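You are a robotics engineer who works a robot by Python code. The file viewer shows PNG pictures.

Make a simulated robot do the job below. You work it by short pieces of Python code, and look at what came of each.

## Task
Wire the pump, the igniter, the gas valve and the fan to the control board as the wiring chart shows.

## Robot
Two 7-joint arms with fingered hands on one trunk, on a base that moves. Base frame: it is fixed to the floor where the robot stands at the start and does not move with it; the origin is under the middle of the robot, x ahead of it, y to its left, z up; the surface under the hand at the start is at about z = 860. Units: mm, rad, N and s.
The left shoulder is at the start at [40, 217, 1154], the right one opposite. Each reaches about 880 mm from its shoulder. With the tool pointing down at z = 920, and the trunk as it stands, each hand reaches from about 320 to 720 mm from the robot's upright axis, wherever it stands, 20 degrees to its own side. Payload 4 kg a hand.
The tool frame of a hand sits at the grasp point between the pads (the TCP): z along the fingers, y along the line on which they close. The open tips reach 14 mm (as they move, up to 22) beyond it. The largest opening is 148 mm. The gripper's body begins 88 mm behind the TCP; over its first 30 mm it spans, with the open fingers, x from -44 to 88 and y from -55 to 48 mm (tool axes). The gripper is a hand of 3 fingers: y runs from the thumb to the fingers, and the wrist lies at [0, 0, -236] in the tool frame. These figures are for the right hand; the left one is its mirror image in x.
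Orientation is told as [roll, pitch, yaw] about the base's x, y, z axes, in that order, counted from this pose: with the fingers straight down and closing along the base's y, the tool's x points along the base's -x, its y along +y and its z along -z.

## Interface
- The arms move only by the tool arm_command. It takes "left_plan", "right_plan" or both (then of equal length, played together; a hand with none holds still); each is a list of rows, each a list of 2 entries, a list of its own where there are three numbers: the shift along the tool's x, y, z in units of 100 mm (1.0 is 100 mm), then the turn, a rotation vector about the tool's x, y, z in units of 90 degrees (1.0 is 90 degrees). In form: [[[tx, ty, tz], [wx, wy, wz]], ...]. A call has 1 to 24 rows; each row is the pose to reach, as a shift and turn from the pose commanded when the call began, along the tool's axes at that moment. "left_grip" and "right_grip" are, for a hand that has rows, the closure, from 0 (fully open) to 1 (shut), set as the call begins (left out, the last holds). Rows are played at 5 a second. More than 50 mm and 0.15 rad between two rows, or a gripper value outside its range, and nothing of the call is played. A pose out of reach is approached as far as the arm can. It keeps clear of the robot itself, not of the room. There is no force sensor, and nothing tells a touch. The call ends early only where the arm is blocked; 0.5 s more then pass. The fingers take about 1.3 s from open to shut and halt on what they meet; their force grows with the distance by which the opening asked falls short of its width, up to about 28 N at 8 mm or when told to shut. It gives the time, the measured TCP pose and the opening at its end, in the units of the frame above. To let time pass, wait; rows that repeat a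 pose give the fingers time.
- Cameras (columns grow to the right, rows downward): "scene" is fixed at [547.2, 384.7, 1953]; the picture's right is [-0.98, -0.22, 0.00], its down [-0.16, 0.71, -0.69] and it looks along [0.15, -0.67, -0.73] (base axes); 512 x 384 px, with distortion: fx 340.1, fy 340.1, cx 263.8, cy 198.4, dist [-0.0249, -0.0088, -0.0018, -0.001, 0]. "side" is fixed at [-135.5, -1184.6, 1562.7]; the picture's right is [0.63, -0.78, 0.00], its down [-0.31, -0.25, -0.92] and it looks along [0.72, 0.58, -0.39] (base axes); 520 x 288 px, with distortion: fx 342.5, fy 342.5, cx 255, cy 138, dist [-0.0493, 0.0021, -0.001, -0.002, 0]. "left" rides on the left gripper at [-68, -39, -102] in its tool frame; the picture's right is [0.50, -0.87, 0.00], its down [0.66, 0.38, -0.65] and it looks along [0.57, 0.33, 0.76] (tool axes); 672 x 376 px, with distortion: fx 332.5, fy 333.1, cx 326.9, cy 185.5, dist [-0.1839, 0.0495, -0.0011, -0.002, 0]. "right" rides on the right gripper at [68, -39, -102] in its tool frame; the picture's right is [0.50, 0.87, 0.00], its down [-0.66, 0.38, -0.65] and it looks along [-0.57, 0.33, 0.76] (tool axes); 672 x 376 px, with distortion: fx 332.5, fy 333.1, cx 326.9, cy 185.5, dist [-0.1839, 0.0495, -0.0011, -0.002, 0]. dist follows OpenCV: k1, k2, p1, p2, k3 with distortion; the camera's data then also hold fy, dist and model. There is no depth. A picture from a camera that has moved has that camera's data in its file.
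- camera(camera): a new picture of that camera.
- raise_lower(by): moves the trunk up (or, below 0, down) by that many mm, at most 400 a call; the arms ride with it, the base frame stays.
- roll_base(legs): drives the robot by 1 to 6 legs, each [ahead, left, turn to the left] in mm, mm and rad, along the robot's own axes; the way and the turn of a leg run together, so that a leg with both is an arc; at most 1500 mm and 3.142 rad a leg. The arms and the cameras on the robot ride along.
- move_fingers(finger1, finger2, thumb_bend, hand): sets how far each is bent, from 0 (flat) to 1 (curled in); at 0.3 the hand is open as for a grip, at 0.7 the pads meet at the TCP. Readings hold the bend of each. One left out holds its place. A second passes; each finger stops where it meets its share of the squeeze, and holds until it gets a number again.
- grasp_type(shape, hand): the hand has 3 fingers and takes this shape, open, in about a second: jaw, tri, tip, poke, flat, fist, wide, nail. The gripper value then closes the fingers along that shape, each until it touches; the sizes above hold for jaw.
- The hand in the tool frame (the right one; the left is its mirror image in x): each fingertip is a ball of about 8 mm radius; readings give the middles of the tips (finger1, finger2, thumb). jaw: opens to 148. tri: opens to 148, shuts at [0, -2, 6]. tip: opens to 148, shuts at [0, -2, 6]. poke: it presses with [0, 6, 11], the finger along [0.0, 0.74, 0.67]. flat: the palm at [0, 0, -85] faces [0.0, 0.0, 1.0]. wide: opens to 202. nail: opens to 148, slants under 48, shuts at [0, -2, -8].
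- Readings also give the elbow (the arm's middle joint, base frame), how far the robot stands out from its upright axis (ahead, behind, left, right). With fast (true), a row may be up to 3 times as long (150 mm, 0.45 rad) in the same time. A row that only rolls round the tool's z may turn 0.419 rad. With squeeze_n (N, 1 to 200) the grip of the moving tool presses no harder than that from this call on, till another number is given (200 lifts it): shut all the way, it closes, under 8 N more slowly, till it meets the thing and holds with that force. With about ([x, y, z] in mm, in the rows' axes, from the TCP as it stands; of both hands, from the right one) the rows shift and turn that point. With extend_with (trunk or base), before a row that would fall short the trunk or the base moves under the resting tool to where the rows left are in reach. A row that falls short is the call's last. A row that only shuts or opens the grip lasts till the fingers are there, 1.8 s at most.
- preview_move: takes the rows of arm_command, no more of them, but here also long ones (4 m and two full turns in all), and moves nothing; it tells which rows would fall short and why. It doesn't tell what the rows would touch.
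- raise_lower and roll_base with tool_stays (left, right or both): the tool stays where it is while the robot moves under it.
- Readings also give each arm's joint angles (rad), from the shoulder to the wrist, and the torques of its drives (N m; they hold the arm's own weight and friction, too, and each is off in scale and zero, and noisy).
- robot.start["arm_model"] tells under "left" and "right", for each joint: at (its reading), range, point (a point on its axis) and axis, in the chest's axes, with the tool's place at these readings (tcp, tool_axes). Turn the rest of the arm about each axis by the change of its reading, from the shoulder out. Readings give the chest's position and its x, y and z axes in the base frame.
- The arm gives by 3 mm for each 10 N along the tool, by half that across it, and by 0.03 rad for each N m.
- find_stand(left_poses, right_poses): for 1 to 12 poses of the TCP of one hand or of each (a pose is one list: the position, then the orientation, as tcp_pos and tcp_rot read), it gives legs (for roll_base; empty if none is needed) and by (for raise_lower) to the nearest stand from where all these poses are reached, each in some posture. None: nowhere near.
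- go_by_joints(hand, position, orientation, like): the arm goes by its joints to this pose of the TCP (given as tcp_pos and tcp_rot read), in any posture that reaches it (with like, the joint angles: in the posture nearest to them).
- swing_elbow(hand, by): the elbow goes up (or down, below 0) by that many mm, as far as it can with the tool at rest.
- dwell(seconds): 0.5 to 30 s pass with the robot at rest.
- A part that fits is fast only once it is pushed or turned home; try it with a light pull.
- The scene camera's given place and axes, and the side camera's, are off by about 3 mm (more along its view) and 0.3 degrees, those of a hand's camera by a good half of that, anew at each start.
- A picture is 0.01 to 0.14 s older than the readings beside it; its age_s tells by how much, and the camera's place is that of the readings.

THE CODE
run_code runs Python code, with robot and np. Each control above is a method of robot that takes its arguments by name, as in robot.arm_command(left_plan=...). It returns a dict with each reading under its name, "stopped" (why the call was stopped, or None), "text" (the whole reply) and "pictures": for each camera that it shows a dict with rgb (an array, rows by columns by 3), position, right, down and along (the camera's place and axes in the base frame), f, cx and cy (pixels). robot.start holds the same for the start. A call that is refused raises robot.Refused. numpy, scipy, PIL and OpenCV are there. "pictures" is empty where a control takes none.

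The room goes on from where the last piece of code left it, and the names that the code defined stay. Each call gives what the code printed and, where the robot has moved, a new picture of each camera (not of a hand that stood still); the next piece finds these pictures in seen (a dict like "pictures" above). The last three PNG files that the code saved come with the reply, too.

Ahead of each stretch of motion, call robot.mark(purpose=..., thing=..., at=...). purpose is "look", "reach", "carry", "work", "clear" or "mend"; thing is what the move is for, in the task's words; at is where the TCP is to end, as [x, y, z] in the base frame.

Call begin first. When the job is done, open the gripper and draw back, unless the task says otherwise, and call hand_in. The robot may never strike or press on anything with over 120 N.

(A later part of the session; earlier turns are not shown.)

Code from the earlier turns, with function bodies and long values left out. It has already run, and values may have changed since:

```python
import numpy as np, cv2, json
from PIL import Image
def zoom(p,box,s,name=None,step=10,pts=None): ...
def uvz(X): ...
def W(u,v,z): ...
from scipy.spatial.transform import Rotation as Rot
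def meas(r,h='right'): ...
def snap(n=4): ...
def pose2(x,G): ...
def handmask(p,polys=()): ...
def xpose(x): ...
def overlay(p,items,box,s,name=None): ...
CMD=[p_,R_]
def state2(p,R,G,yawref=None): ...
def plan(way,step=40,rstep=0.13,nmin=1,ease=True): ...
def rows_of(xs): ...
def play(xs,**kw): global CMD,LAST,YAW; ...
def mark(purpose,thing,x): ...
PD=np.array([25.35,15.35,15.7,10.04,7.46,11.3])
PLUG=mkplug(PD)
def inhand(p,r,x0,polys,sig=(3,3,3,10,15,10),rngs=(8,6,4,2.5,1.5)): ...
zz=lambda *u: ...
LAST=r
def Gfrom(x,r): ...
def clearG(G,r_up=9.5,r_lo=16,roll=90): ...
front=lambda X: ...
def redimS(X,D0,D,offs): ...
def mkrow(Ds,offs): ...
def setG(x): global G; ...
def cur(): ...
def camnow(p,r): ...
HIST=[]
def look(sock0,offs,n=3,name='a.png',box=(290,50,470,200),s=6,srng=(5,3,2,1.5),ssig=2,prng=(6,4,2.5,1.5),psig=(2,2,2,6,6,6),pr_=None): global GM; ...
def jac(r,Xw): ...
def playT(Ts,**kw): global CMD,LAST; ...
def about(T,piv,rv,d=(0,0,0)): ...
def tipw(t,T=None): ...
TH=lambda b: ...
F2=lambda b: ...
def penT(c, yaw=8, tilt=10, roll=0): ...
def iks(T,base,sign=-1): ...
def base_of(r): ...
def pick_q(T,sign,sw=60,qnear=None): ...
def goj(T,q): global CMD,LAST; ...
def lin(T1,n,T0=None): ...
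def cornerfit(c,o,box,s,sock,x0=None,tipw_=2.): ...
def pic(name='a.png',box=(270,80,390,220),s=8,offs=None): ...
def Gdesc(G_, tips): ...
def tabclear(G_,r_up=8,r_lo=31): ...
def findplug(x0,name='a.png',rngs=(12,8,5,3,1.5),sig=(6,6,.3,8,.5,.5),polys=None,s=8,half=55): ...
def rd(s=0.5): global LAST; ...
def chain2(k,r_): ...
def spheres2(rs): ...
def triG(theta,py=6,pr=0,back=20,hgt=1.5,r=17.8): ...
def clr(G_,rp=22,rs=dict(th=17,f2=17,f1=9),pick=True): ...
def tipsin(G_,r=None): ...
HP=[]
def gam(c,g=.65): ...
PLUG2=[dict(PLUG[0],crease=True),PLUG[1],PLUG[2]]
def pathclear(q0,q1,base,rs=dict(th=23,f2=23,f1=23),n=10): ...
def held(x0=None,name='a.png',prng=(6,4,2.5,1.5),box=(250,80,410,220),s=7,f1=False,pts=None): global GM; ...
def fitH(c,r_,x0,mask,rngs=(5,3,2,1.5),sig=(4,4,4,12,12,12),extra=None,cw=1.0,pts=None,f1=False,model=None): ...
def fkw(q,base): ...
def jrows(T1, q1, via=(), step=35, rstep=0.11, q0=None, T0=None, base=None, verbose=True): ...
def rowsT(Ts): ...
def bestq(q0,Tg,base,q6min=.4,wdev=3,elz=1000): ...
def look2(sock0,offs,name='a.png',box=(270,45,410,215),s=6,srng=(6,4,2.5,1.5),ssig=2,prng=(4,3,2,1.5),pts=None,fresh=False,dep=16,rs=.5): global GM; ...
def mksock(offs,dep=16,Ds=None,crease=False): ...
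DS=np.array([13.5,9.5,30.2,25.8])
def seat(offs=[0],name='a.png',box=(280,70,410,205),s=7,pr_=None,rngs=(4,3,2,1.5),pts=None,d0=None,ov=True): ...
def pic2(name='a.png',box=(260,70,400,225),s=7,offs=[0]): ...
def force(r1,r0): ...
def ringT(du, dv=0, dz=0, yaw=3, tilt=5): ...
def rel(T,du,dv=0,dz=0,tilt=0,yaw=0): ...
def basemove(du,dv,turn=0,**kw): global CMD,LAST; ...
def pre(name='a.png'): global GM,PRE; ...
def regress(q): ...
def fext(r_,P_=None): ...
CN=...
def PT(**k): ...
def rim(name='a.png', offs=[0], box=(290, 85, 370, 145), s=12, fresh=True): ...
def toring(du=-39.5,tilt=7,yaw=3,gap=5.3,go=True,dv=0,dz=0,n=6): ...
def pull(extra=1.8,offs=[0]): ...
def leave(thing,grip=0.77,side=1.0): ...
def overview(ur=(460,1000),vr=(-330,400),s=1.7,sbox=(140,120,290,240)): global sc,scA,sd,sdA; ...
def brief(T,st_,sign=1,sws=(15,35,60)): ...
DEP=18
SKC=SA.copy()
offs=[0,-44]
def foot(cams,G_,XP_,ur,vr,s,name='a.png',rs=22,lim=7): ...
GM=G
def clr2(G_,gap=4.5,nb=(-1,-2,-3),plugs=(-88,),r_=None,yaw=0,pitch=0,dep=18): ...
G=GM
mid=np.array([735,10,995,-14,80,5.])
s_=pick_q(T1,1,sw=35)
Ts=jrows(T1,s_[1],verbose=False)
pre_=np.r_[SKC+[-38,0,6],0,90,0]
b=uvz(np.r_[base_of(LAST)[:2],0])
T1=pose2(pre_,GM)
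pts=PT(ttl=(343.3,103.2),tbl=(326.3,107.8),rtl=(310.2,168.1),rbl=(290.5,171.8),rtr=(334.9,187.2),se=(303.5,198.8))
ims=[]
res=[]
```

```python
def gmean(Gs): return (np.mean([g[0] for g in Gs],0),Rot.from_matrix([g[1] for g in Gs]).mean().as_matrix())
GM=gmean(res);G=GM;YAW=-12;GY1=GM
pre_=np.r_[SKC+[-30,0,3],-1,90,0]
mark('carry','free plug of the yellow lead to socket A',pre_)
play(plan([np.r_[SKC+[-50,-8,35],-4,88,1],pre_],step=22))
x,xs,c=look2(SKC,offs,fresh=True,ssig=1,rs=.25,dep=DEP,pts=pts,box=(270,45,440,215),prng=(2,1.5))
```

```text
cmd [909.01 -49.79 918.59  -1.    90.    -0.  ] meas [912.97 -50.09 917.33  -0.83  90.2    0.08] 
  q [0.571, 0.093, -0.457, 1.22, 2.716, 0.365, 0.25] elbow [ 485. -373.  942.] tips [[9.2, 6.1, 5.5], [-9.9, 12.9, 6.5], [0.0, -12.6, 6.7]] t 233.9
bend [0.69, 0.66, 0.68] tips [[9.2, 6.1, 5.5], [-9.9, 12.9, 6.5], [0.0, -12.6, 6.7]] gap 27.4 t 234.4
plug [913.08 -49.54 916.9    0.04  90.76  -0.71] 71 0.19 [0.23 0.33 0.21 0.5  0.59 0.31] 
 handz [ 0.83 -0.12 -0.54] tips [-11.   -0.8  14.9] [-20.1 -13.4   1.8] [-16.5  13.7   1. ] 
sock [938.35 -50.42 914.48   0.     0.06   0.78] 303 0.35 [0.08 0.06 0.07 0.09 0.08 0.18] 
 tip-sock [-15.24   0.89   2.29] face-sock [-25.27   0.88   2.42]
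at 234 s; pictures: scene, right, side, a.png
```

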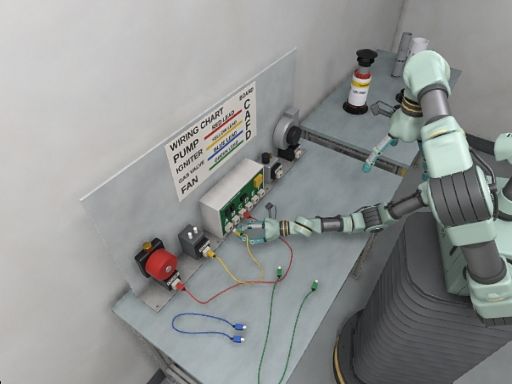

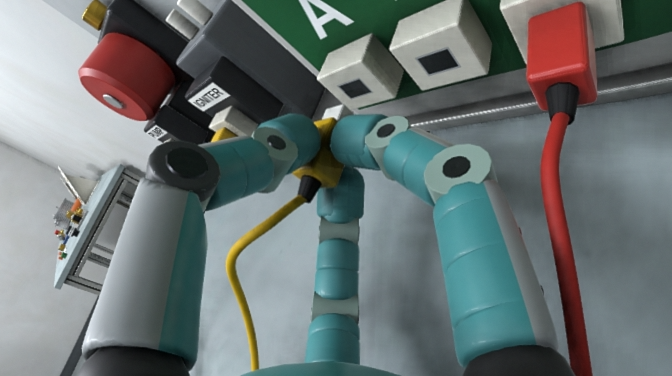

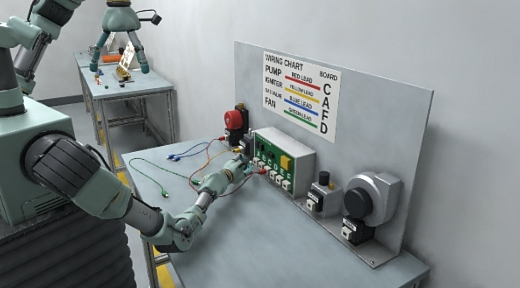

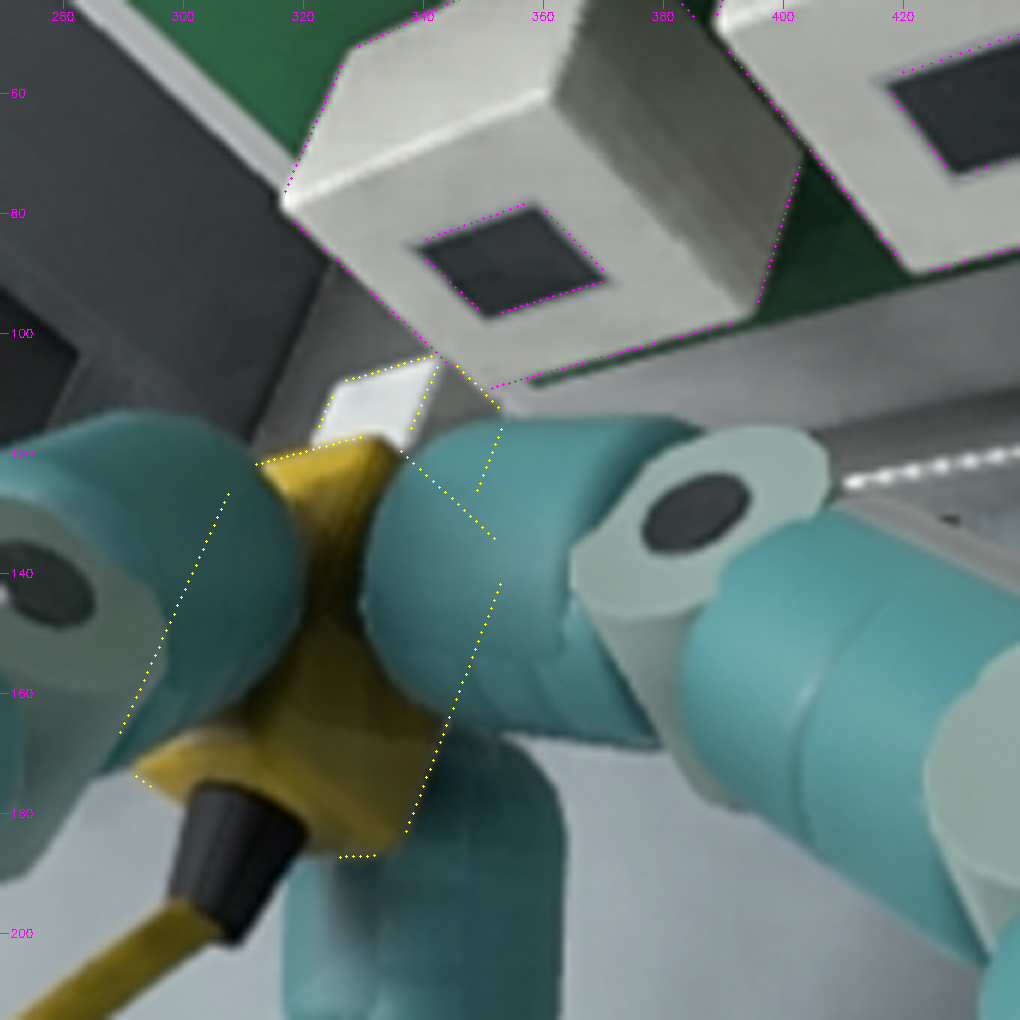

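```python
SKC=xs[:3].copy();GM=gmean([GM,GY1,GY1]);x=state2(*meas(LAST),GM,0);setG(x);YAW=0
tgt=np.r_[SKC+[-14,0,0],0,90,0]
mark('carry','free plug of the yellow lead to socket A',tgt)
play(plan([tgt],step=6))
xs=rim(offs=offs,box=(300,65,400,145),s=11)
```

```text
cmd [924.35 -50.42 914.48   0.    90.     0.  ] meas [927.32 -51.22 913.21   0.16  90.08  -0.08] 
  q [0.604, 0.112, -0.489, 1.162, 2.707, 0.326, 0.311] elbow [ 497. -377.  948.] tips [[9.2, 6.1, 5.5], [-9.9, 12.9, 6.5], [0.0, -12.6, 6.7]] t 235.3
bend [0.69, 0.66, 0.68] tips [[9.2, 6.1, 5.5], [-9.9, 12.9, 6.5], [0.0, -12.6, 6.7]] gap 27.4 t 235.8
sock [938.42 -50.83 915.21] 273 0.39 plug [923.31 -51.09 914.72  -0.02  89.93   0.01] tip-sock [-5.07 -0.27 -0.49]
at 236 s; pictures: scene, right, side, a.png
```

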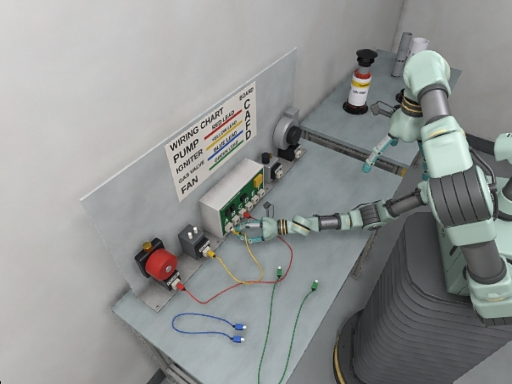

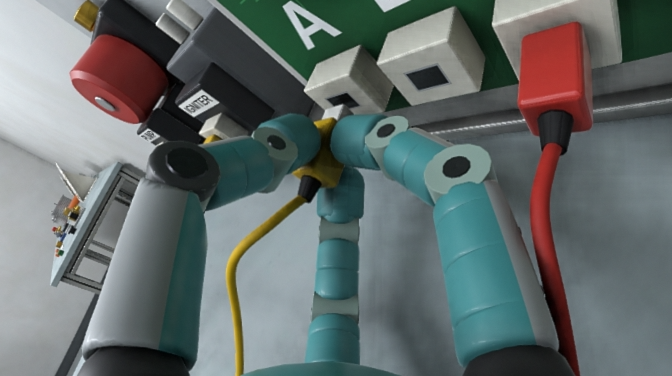

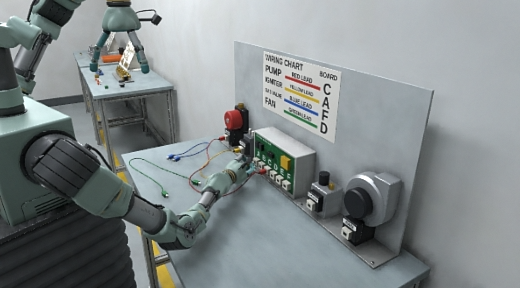

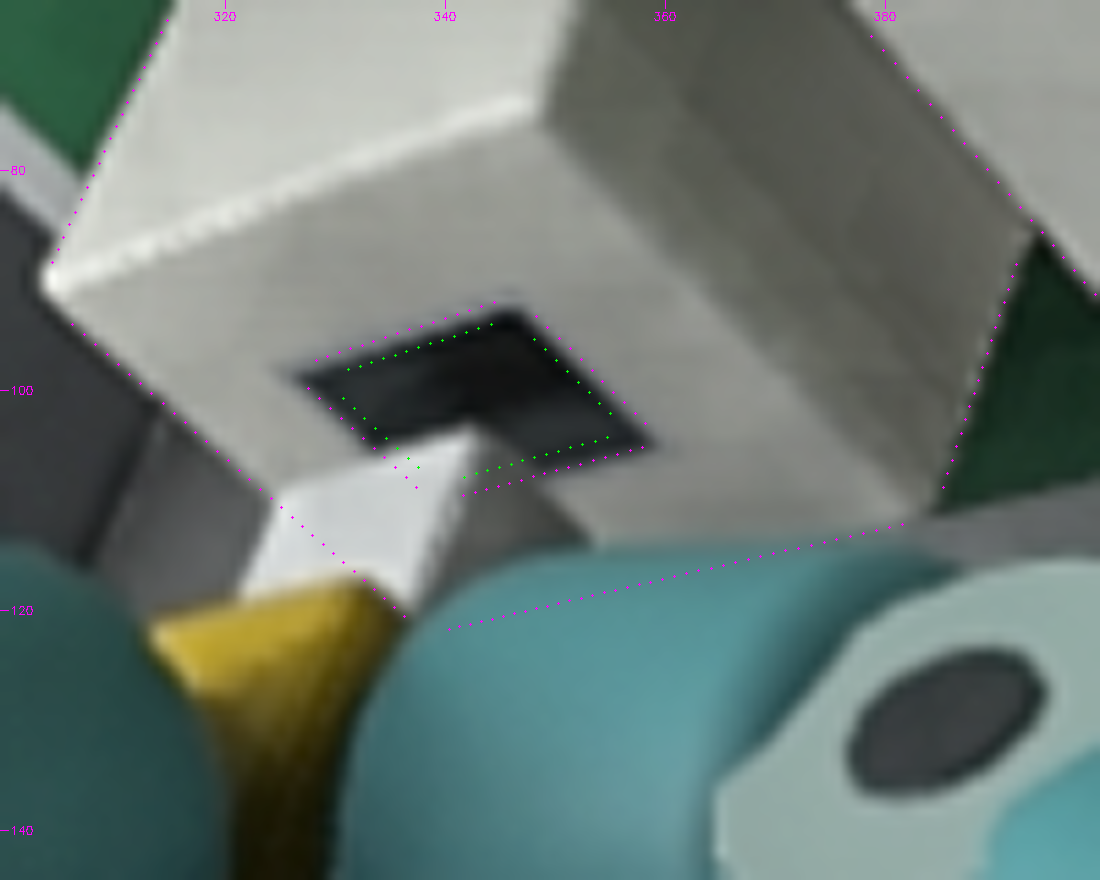

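```python
mark('work','yellow plug into socket A',np.r_[SKC+[-5,0,0],0,90,0])
play([cur()+[4.9,.2,.2,0,0,0]])
SKC=np.array([938.4,-50.7,914.8]);xs=rim(offs=offs,box=(300,70,390,145),s=12)
```

```text
cmd [929.25 -50.22 914.68   0.    90.     0.  ] meas [931.48 -50.08 912.51   0.04  90.08  -0.08] 
  q [0.621, 0.117, -0.504, 1.138, 2.686, 0.318, 0.356] elbow [ 500. -374.  954.] tips [[9.2, 6.1, 5.5], [-9.9, 12.9, 6.5], [0.0, -12.6, 6.7]] t 236.5
bend [0.69, 0.66, 0.68] tips [[9.2, 6.1, 5.5], [-9.9, 12.9, 6.5], [0.0, -12.6, 6.7]] gap 27.4 t 237.0
sock [936.9  -50.25 914.63] 248 0.35 plug [926.53 -50.26 914.58  -0.03  90.03   0.14] tip-sock [-0.33 -0.02 -0.02]
at 237 s; pictures: scene, right, side, a.png
```

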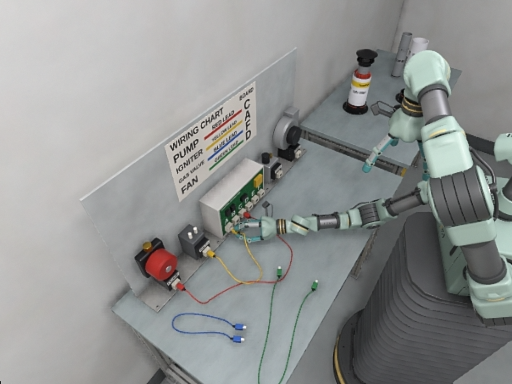

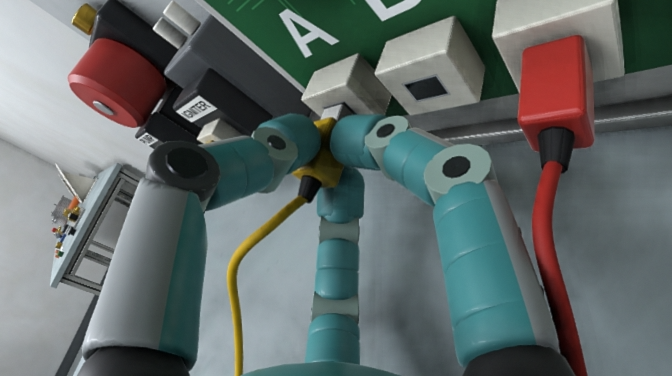

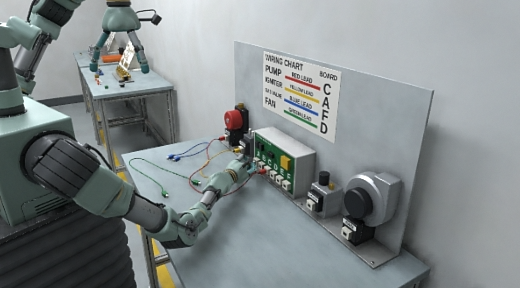

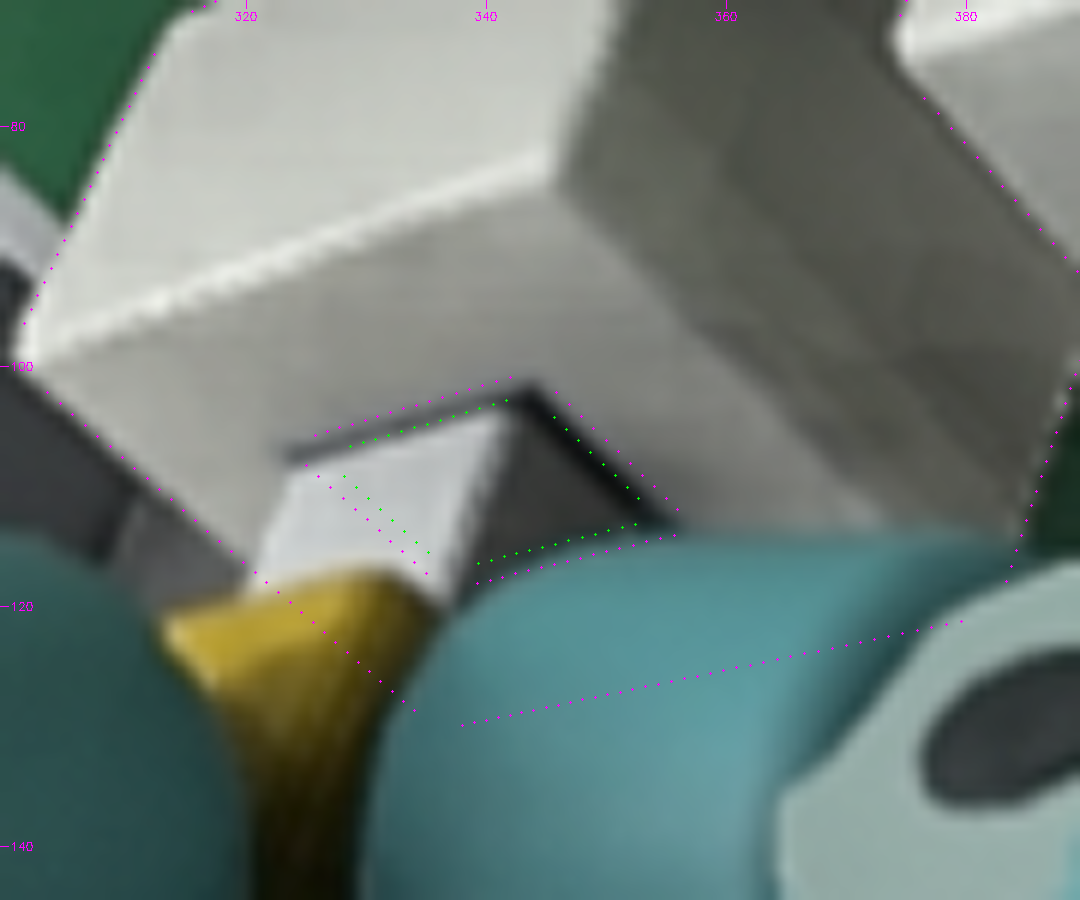

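```python
R0_=LAST;x0=cur()
play([x0+[1.5,-.35,0,0,0,0],x0+[4,-.4,0,0,0,0],x0+[6.3,-.6,0,0,0,0]])
rd();print('F',force(LAST,R0_),'moved',uvz(meas(LAST)[0]-meas(R0_)[0]))
SKC=np.array([937.8,-50.5,914.7]);y,xs,Gs=seat(offs=offs,pts=PT(rtl=(310.2,168.1),rbl=(290.5,171.8),rtr=(334.9,187.2),se=(303.5,198.8)),d0=5)
```

```text
cmd [935.55 -50.82 914.68   0.    90.    -0.  ] meas [934.12 -50.23 914.     0.04  90.12  -0.11] 
  q [0.649, 0.14, -0.562, 1.115, 2.625, 0.319, 0.476] elbow [ 508. -382.  960.] tips [[8.0, 5.2, 6.4], [-9.9, 12.9, 6.5], [0.0, -12.6, 6.7]] t 237.9
bend [0.69, 0.66, 0.68] tips [[8.0, 5.2, 6.4], [-9.9, 12.9, 6.5], [0.0, -12.6, 6.7]] gap 27.4 t 238.4
F [10.08  3.72 -1.02] moved [3.7  0.16 0.8 ]
sock [937.53 -50.04 915.13] 221 0.34 
 gap,dv,dz,yaw,roll,pitch [ 7.68  0.14  0.1  -0.45 89.29  0.59] 29 0.21 sd [0.27 0.25 0.2  1.79 0.93 1.13]
 tips [-10.3  -0.5  13.4] [-20.  -13.    1.9] [-15.8  14.1   1.5]
at 238 s; pictures: scene, side, a.png
```

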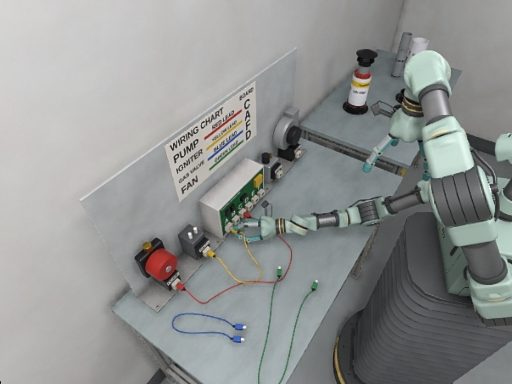

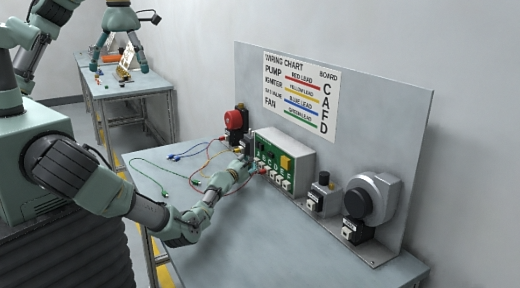

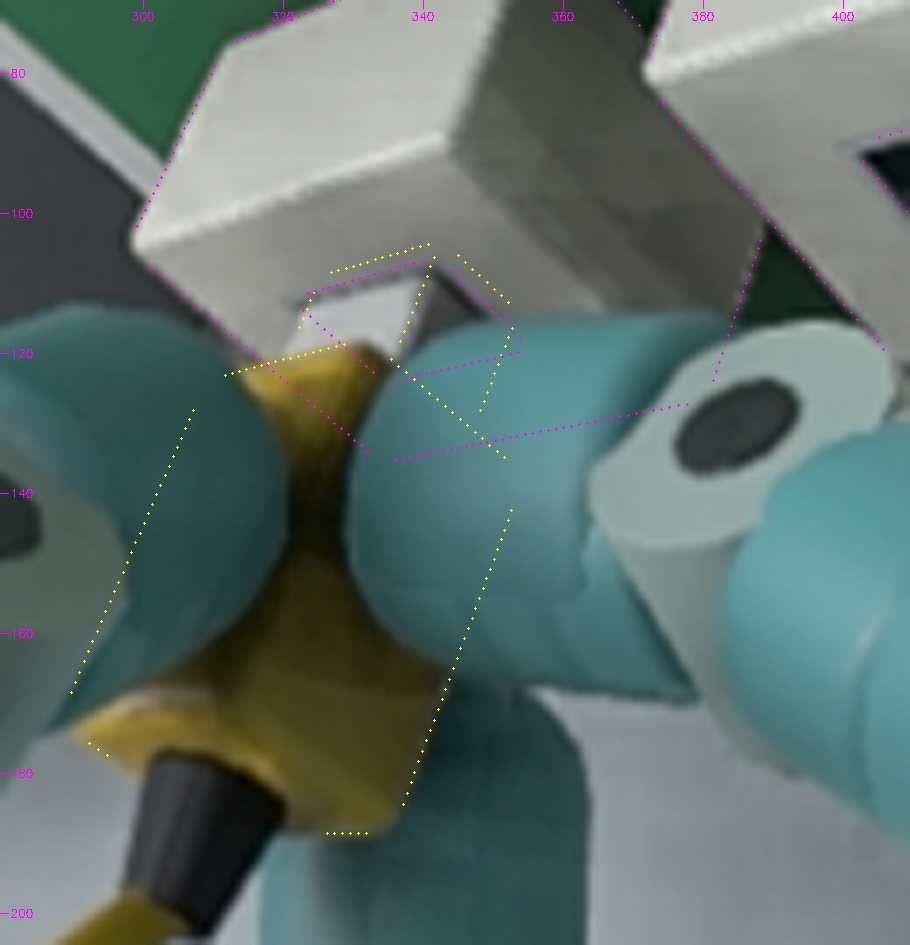

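```python
p,_=snap(6);c=camnow(p,LAST)
ims=[zoom(gam(c,.8),(310,95,365,130),14)]
for k in (-2,):
    ims.append(zoom(gam(camnow(HIST[k][0],HIST[k][1]),.8),(310,95,365,130),14))
idx=[i for i,h in enumerate(HIST) if h[3] is not None]
print([(i,HIST[i][3][:3].round(1),None if HIST[i][2] is None else HIST[i][2][:1].round(1),HIST[i][1]['time_s']) for i in idx[-22:]])
Image.fromarray(np.vstack(ims)).save('a.png')
print(LAST['right_joint torques'],R0_['right_joint torques'],DS)
```

```text
[(41, array([938.4, 245.7, 914.6]), None, 155.5), (42, array([938.4, 245.7, 914.6]), None, 155.5), (43, array([938.7, 245.2, 914.9]), None, 160.5), (44, array([939.2, 244.4, 916. ]), None, 161.7), (45, array([939.1, 244.4, 916. ]), None, 162.4), (46, array([937.5, 244.6, 915. ]), None, 167.7), (47, array([938. , 244.9, 914.8]), None, 169.0), (48, array([938.8, 244.5, 914.9]), None, 170.2), (49, array([938.8, 245.3, 916.6]), None, 171.3), (50, array([938.1, 244.4, 914.8]), None, 173.1), (52, array([939.1,  85.9, 913.7]), array([898.]), 195.6), (53, array([937.3,  84.8, 914.6]), array([922.7]), 197.1), (54, array([938.8,  85.5, 914.7]), array([929.1]), 198.4), (55, array([939.6,  85.6, 915.2]), array([934.1]), 200.1), (56, array([938.8,  84.2, 916. ]), None, 203.5), (57, array([937.8,  84.9, 915.4]), None, 206.2), (58, array([937.9,  85.9, 915.7]), None, 207.2), (59, array([939.6,  85.4, 916. ]), None, 208.3), (63, array([938.4, -50.4, 914.5]), array([913.1]), 234.4), (64, array([938.4, -50.8, 915.2]), array([923.3]), 235.8), (65, array([936.9, -50.2, 914.6]), array([926.5]), 237.0), (66, array([937.5, -50. , 915.1]), None, 238.4)]
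[21.88, 1.15, 3.6, 6.93, -0.43, -0.19, 0.06] [19.0, -0.09, 2.42, 7.7, -0.3, -0.5, 0.07] [13.5  9.5 30.2 25.8]
at 238 s; pictures: a.png
```

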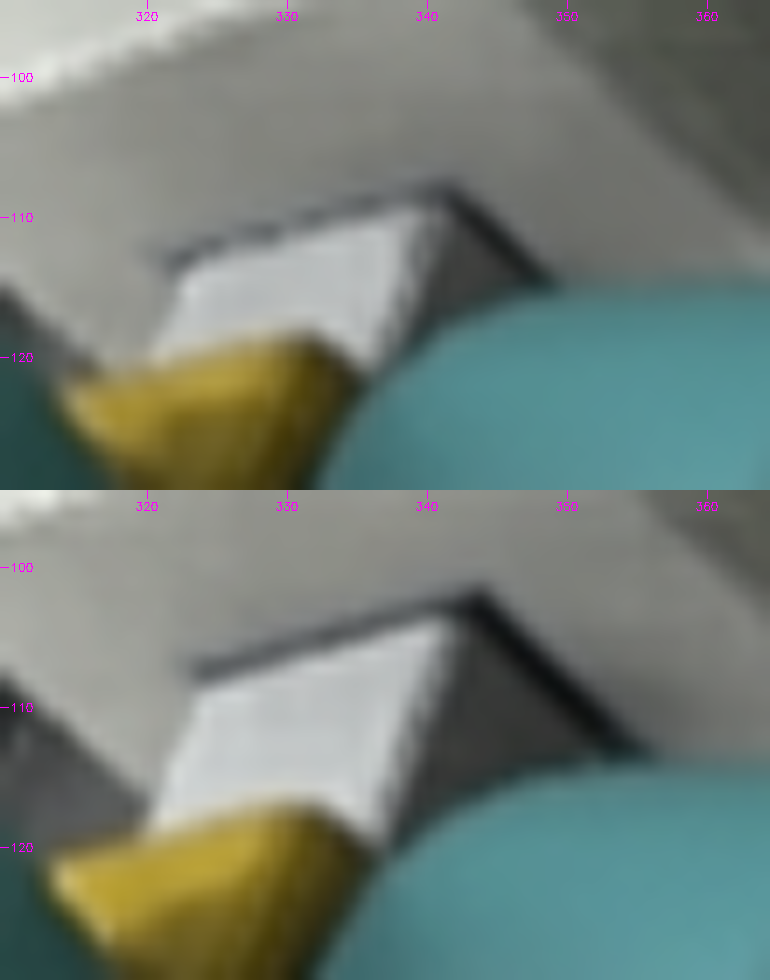

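```python
x1=cur()
play([x1+[.4,-1.0,0,0,0,0],x1+[1.2,-1.4,-.2,0,0,0]])
rd();print('F',force(LAST,R0_),'moved',uvz(meas(LAST)[0]-meas(R0_)[0]))
p,_=snap(5);c=camnow(p,LAST)
ims=[zoom(gam(c,.8),(290,90,380,205),7)]
for k in (66,55):
    ims.append(zoom(gam(camnow(HIST[k][0],HIST[k][1]),.8),(290,90,380,205),7))
Image.fromarray(np.hstack(ims)).save('b.png')
y,xs,Gs=seat(offs=offs,d0=6,pr_=(p,LAST))
```

```text
cmd [936.75 -52.22 914.48   0.    90.    -0.  ] meas [937.04 -53.03 913.34   0.12  90.06   0.  ] 
  q [0.665, 0.162, -0.609, 1.103, 2.557, 0.325, 0.59] elbow [ 518. -384.  963.] tips [[6.7, 3.3, 4.6], [-11.3, 12.6, 7.9], [0.0, -12.6, 6.7]] t 239.3
bend [0.7, 0.65, 0.68] tips [[8.0, 4.5, 5.2], [-11.3, 12.6, 7.9], [-0.3, -10.6, 5.5]] gap 25.8 t 239.8
F [12.94  5.8  -2.59] moved [ 6.5  -2.08  0.3 ]
sock [937.84 -50.67 915.06] 208 0.35 
 gap,dv,dz,yaw,roll,pitch [ 5.75 -0.02 -0.07  0.64 90.49  3.21] 18 0.04 sd [0.35 0.27 0.22 2.41 1.67 1.89]
 tips [-11.    1.2  14.9] [-19.7 -12.4   1.2] [-15.7  13.    3.3]
at 240 s; pictures: scene, side, b.png, a.png
```

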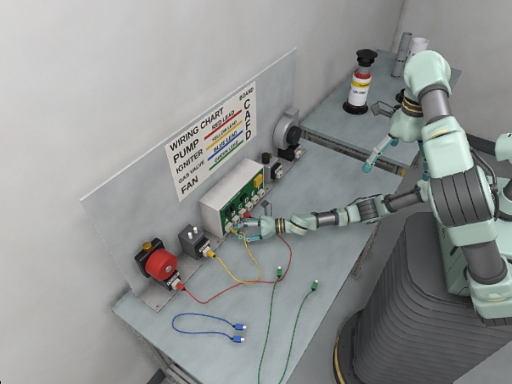

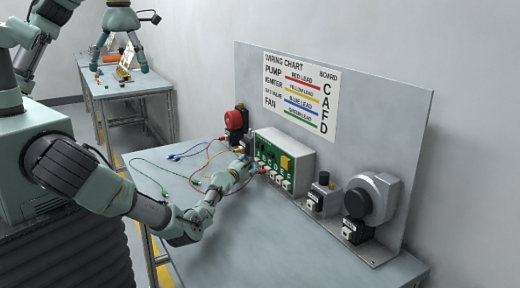

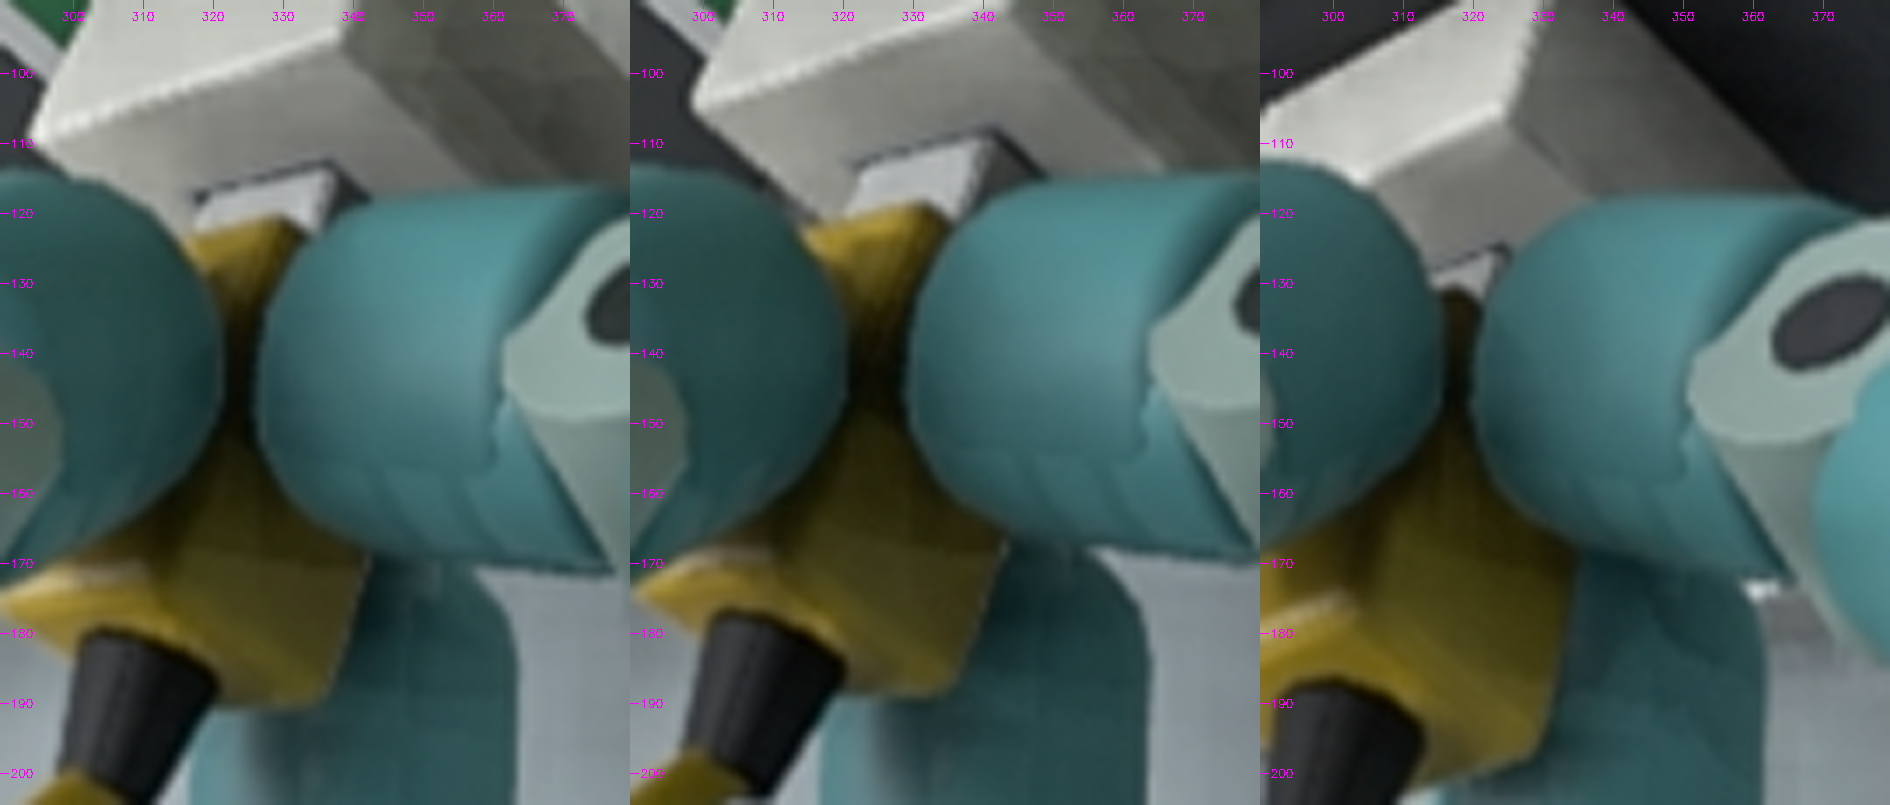

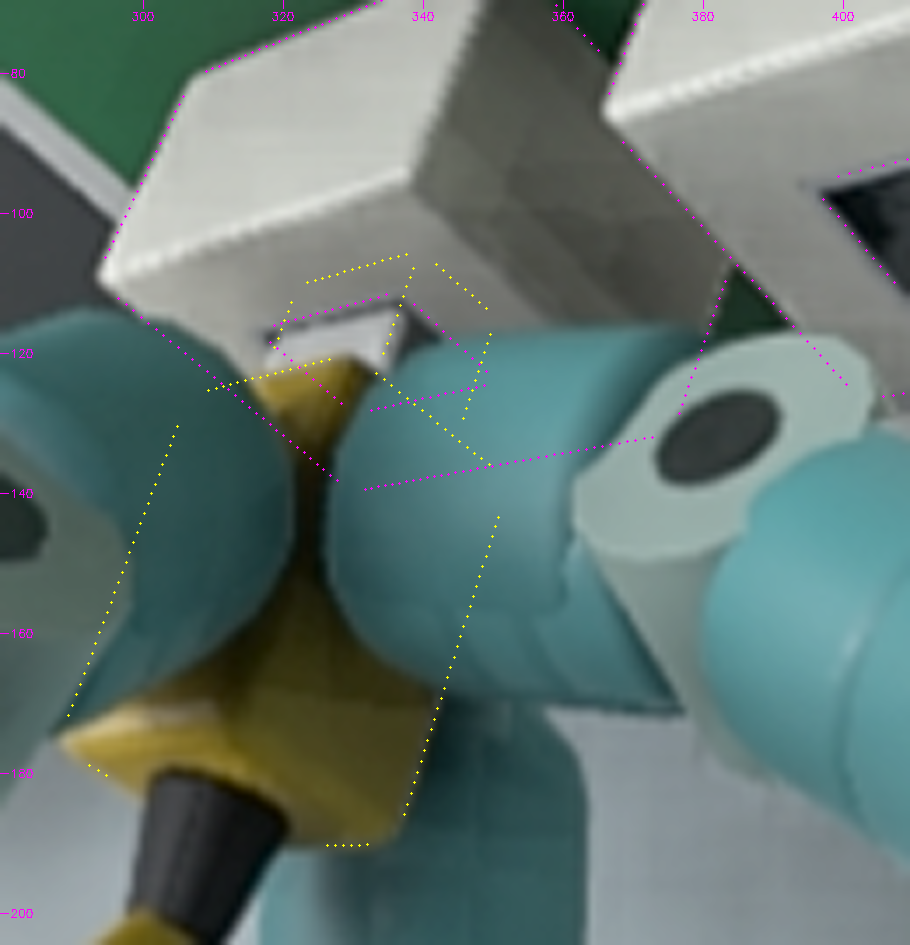

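```python
CMD[0]=CMD[0]+W(3.05,-.3,-1.55);print(uvz(CMD[0]-meas(LAST)[0]))
SKC=np.array([938.0,-50.5,914.9])
T0,L,Tr=toring(tilt=9,gap=5.7)
nm,X,ra=spheres2(dict(th=26,f2=26,f1=26))
for T in [T0]+L:
    Y=np.array([uvz(y) for y in T[0]+X@T[1].T])-SKC;bd=lambda c,h:np.linalg.norm(np.maximum(abs(Y-c)-h,0),axis=1)-ra
    d=bd([9,-44,0],[9,15,12.5]);e=bd([-12.6,-88,0],[12.6,7.8,7.7]);f_=bd([-30,-88,0],[5,3.5,3.5])
    print('B %.1f %s  red plug %.1f %s boot %.1f'%(d.min(),nm[d.argmin()],e.min(),nm[e.argmin()],f_.min()))
```

```text
[ 2.74  0.02 -0.5 ]
  plug -0.4 f22 housing 6.7 f12 table 13.2;  plug 0.7 f22 housing 9.8 f12 table 12.4;  plug 2.2 f22 housing 13.5 f12 table 11.5;  plug 3.8 f22 housing 17.6 f12 table 10.5;  plug 5.3 th2 housing 21.9 f12 table 9.4;  plug 5.4 th2 housing 26.4 f12 table 8.2;  plug 6.0 th2 housing 29.6 th2 table 6.9;
 15:1.8,1.0,0.6 z979 | 30:1.9,1.1,0.7 z989 | 45:2.0,1.2,0.7 z1004 | 60:2.2,1.3,0.8 z1024 | 75:2.3,1.4,0.9 z1047 | 90:2.5,1.5,1.0 z1072 | 105:2.7,1.5,1.1 z1097
B -0.1 f12  red plug -3.8 f10 boot -3.4
B 4.7 f12  red plug 4.7 f11 boot 0.5
B 9.6 f12  red plug 12.2 f11 boot 7.7
B 14.6 f12  red plug 19.2 f11 boot 16.1
B 19.7 f12  red plug 25.6 f11 boot 23.4
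B 24.9 f12  red plug 31.2 f11 boot 29.9
B 30.3 f12  red plug 36.5 f11 boot 35.6
at 240 s; pictures: none, as the robot has not moved
```

```python
T0=(T0[0]+W(-1.0,1.2,0),T0[1]);L=lin(Tr,6,T0)
robot.mark(purpose='work',thing='press the yellow plug home in socket A',at=Tr[0].round(1).tolist())
playT([T0,T0]+L,right_grip=0.80);print(LAST['right_joint angles'])
rd();R0_=LAST;c,xs=pic2(offs=offs)
print([tipw(t).round(1) for t in LAST['right_fingertips']],tipw([0,0,6]),'vs sock',xs[:3]-SKC)
```

```text
cmd-meas [ 1.15 -3.31  0.14] tips [[20.3, 11.8, 5.4], [-20.1, 11.8, 6.1], [0.0, -23.1, 5.8]] tau [19.66, -6.39, 0.71, 8.19, -0.85, -0.25, 0.06] t 242.1
[0.667, -0.199, -0.433, 0.927, 1.684, 0.935, 0.602]
bend [0.62, 0.62, 0.62] tips [[20.3, 11.8, 5.4], [-20.1, 11.8, 6.1], [0.0, -23.1, 5.8]] gap 40.3 t 242.6
sock [937.13 -48.79 915.24] 260 0.21
[array([-39.9, -20. ,  -0.2]), array([-44.3,  14.7, -20.3]), array([-38.5,  15.1,  19.6])] [-40.68   3.44  -0.2 ] vs sock [-0.87  1.71  0.34]
at 243 s; pictures: scene, right, side, a.png
```

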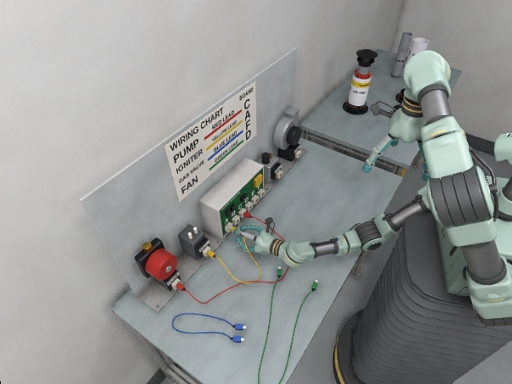

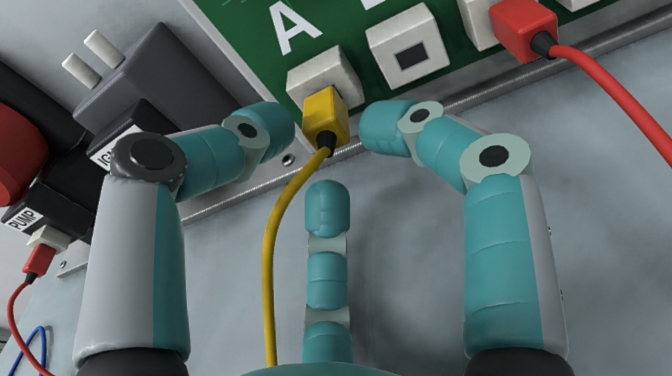

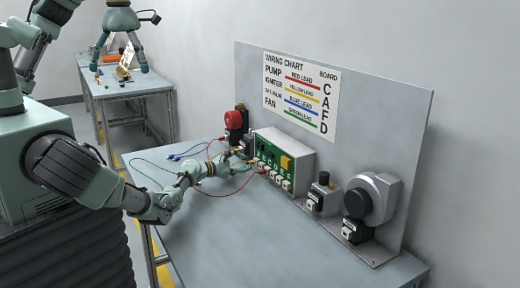

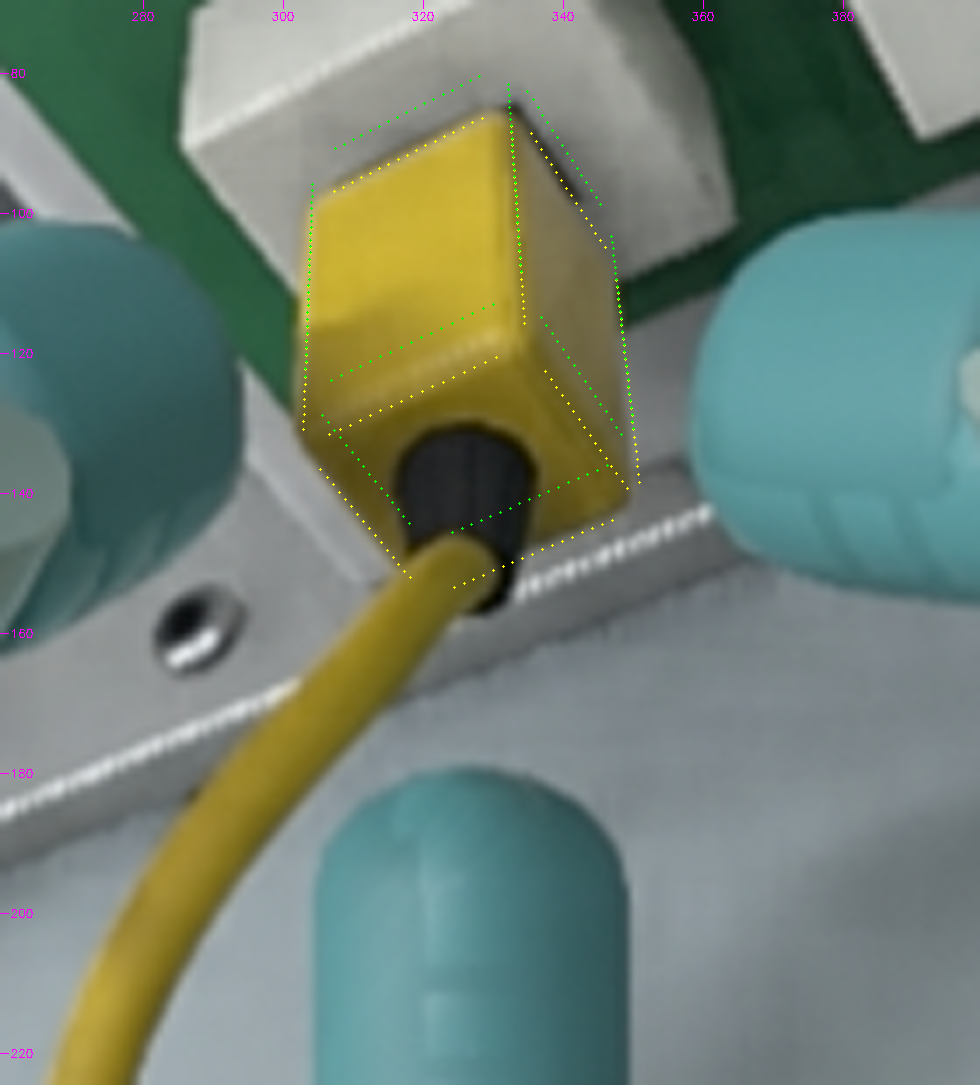

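```python
T0=rel((CMD[0].copy(),CMD[1].copy()),0.3,-1.4,0.8)
playT([T0,T0],right_grip=0.953,squeeze_n=28)
rd();R0_=LAST;c,xs=pic2(offs=offs)
print([(tipw(t)+SKC-xs[:3]).round(1) for t in LAST['right_fingertips']],tipw([0,0,6])+SKC-xs[:3])
```

```text
cmd-meas [ 0.36 -3.31 -1.66] tips [[11.6, 7.5, 4.7], [-10.9, 7.5, 5.0], [0.0, -12.7, 5.8]] tau [19.3, -5.67, 0.72, 7.96, -0.76, -0.27, 0.08] t 243.5
bend [0.71, 0.73, 0.67] tips [[7.9, 3.7, 3.8], [-4.5, 2.3, 0.8], [-0.2, -10.3, 3.8]] gap 13.6 t 244.2
sock [936.59 -50.54 915.19] 261 0.21
[array([-42.6,  -7.8,   0.9]), array([-46.9,   3.4,  -3.6]), array([-42.1,   6.3,   8.8])] [-40.98   0.98  -0.21]
at 244 s; pictures: scene, right, side, a.png
```

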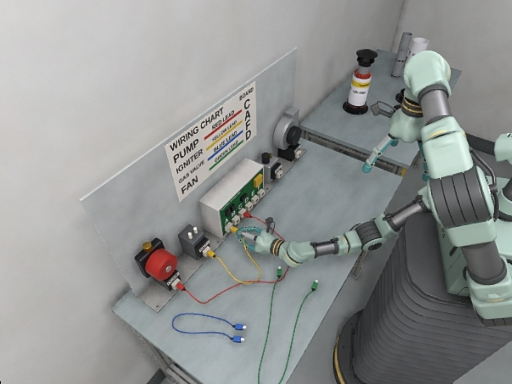

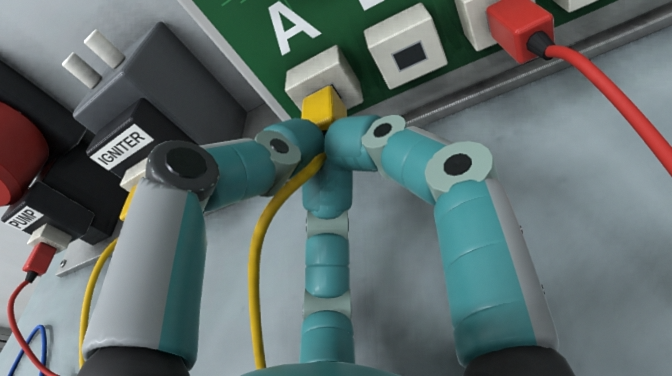

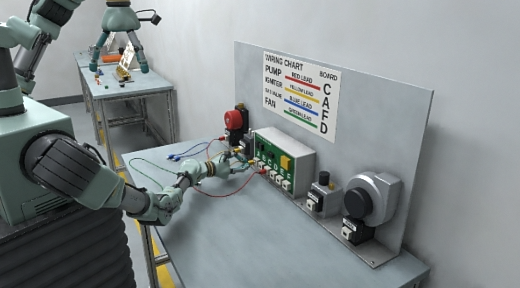

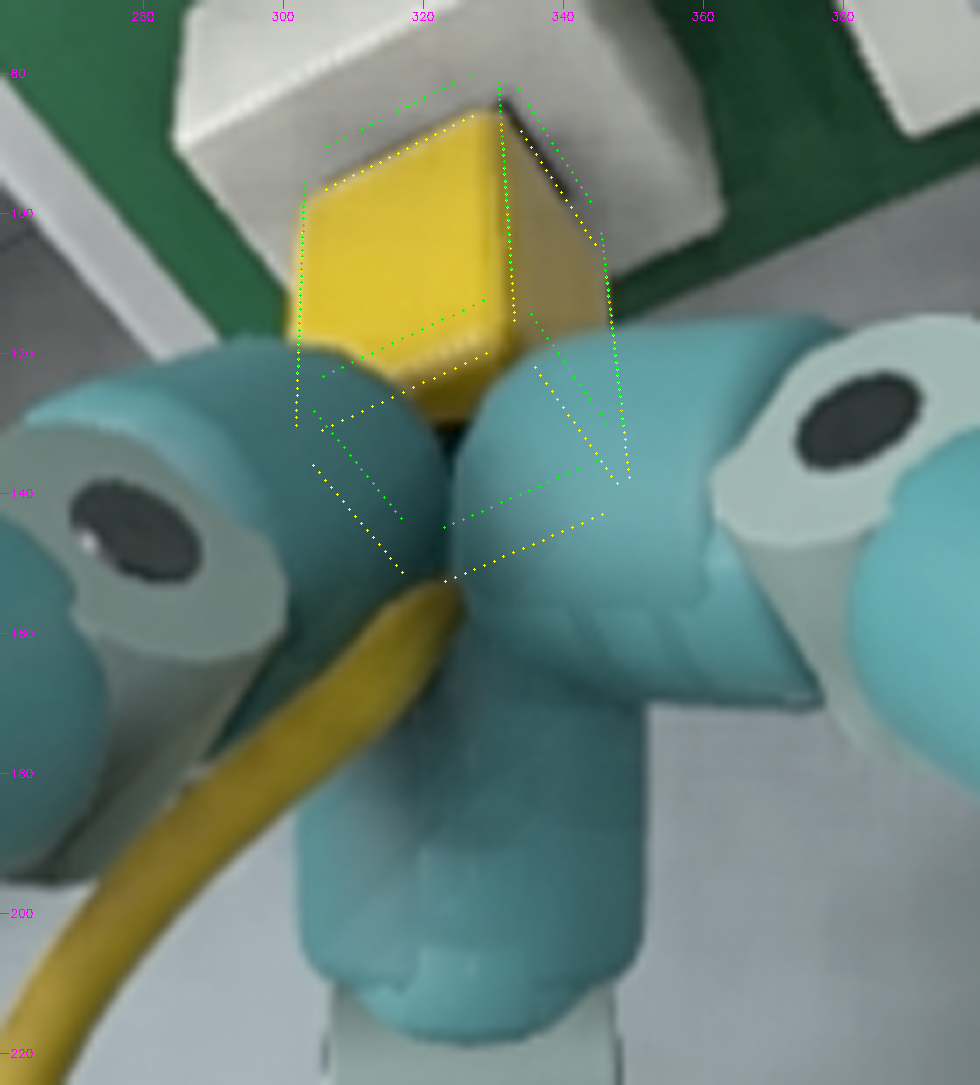

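```python
T0=(CMD[0].copy(),CMD[1].copy())
playT([rel(T0,3,-.5,0),rel(T0,6,-1.4,0),rel(T0,9,-2.6,-.2)])
rd();print('F',force(LAST,R0_));c,xs=pic2(offs=offs)
print([(tipw(t)+SKC-xs[:3]).round(1) for t in LAST['right_fingertips']],tipw([0,0,6])+SKC-xs[:3])
```

```text
cmd-meas [ 4.88 -4.87 -0.16] tips [[7.8, 4.2, 4.4], [-4.2, 2.5, 2.4], [0.1, -10.9, 4.9]] tau [22.75, -0.55, 2.99, 8.9, -1.09, -0.11, 0.02] t 245.4
bend [0.7, 0.72, 0.67] tips [[7.8, 4.2, 4.4], [-4.2, 2.5, 2.4], [0.1, -10.9, 4.9]] gap 14.3 t 245.9
F [10.28 -0.85 -0.74]
sock [938.47 -49.5  915.9 ] 259 0.23
[array([-36.7,  -9.1,   0.3]), array([-40. ,   2. ,  -3.9]), array([-35.6,   5.3,   9.3])] [-35.64  -0.12  -0.21]
at 246 s; pictures: scene, right, side, a.png
```

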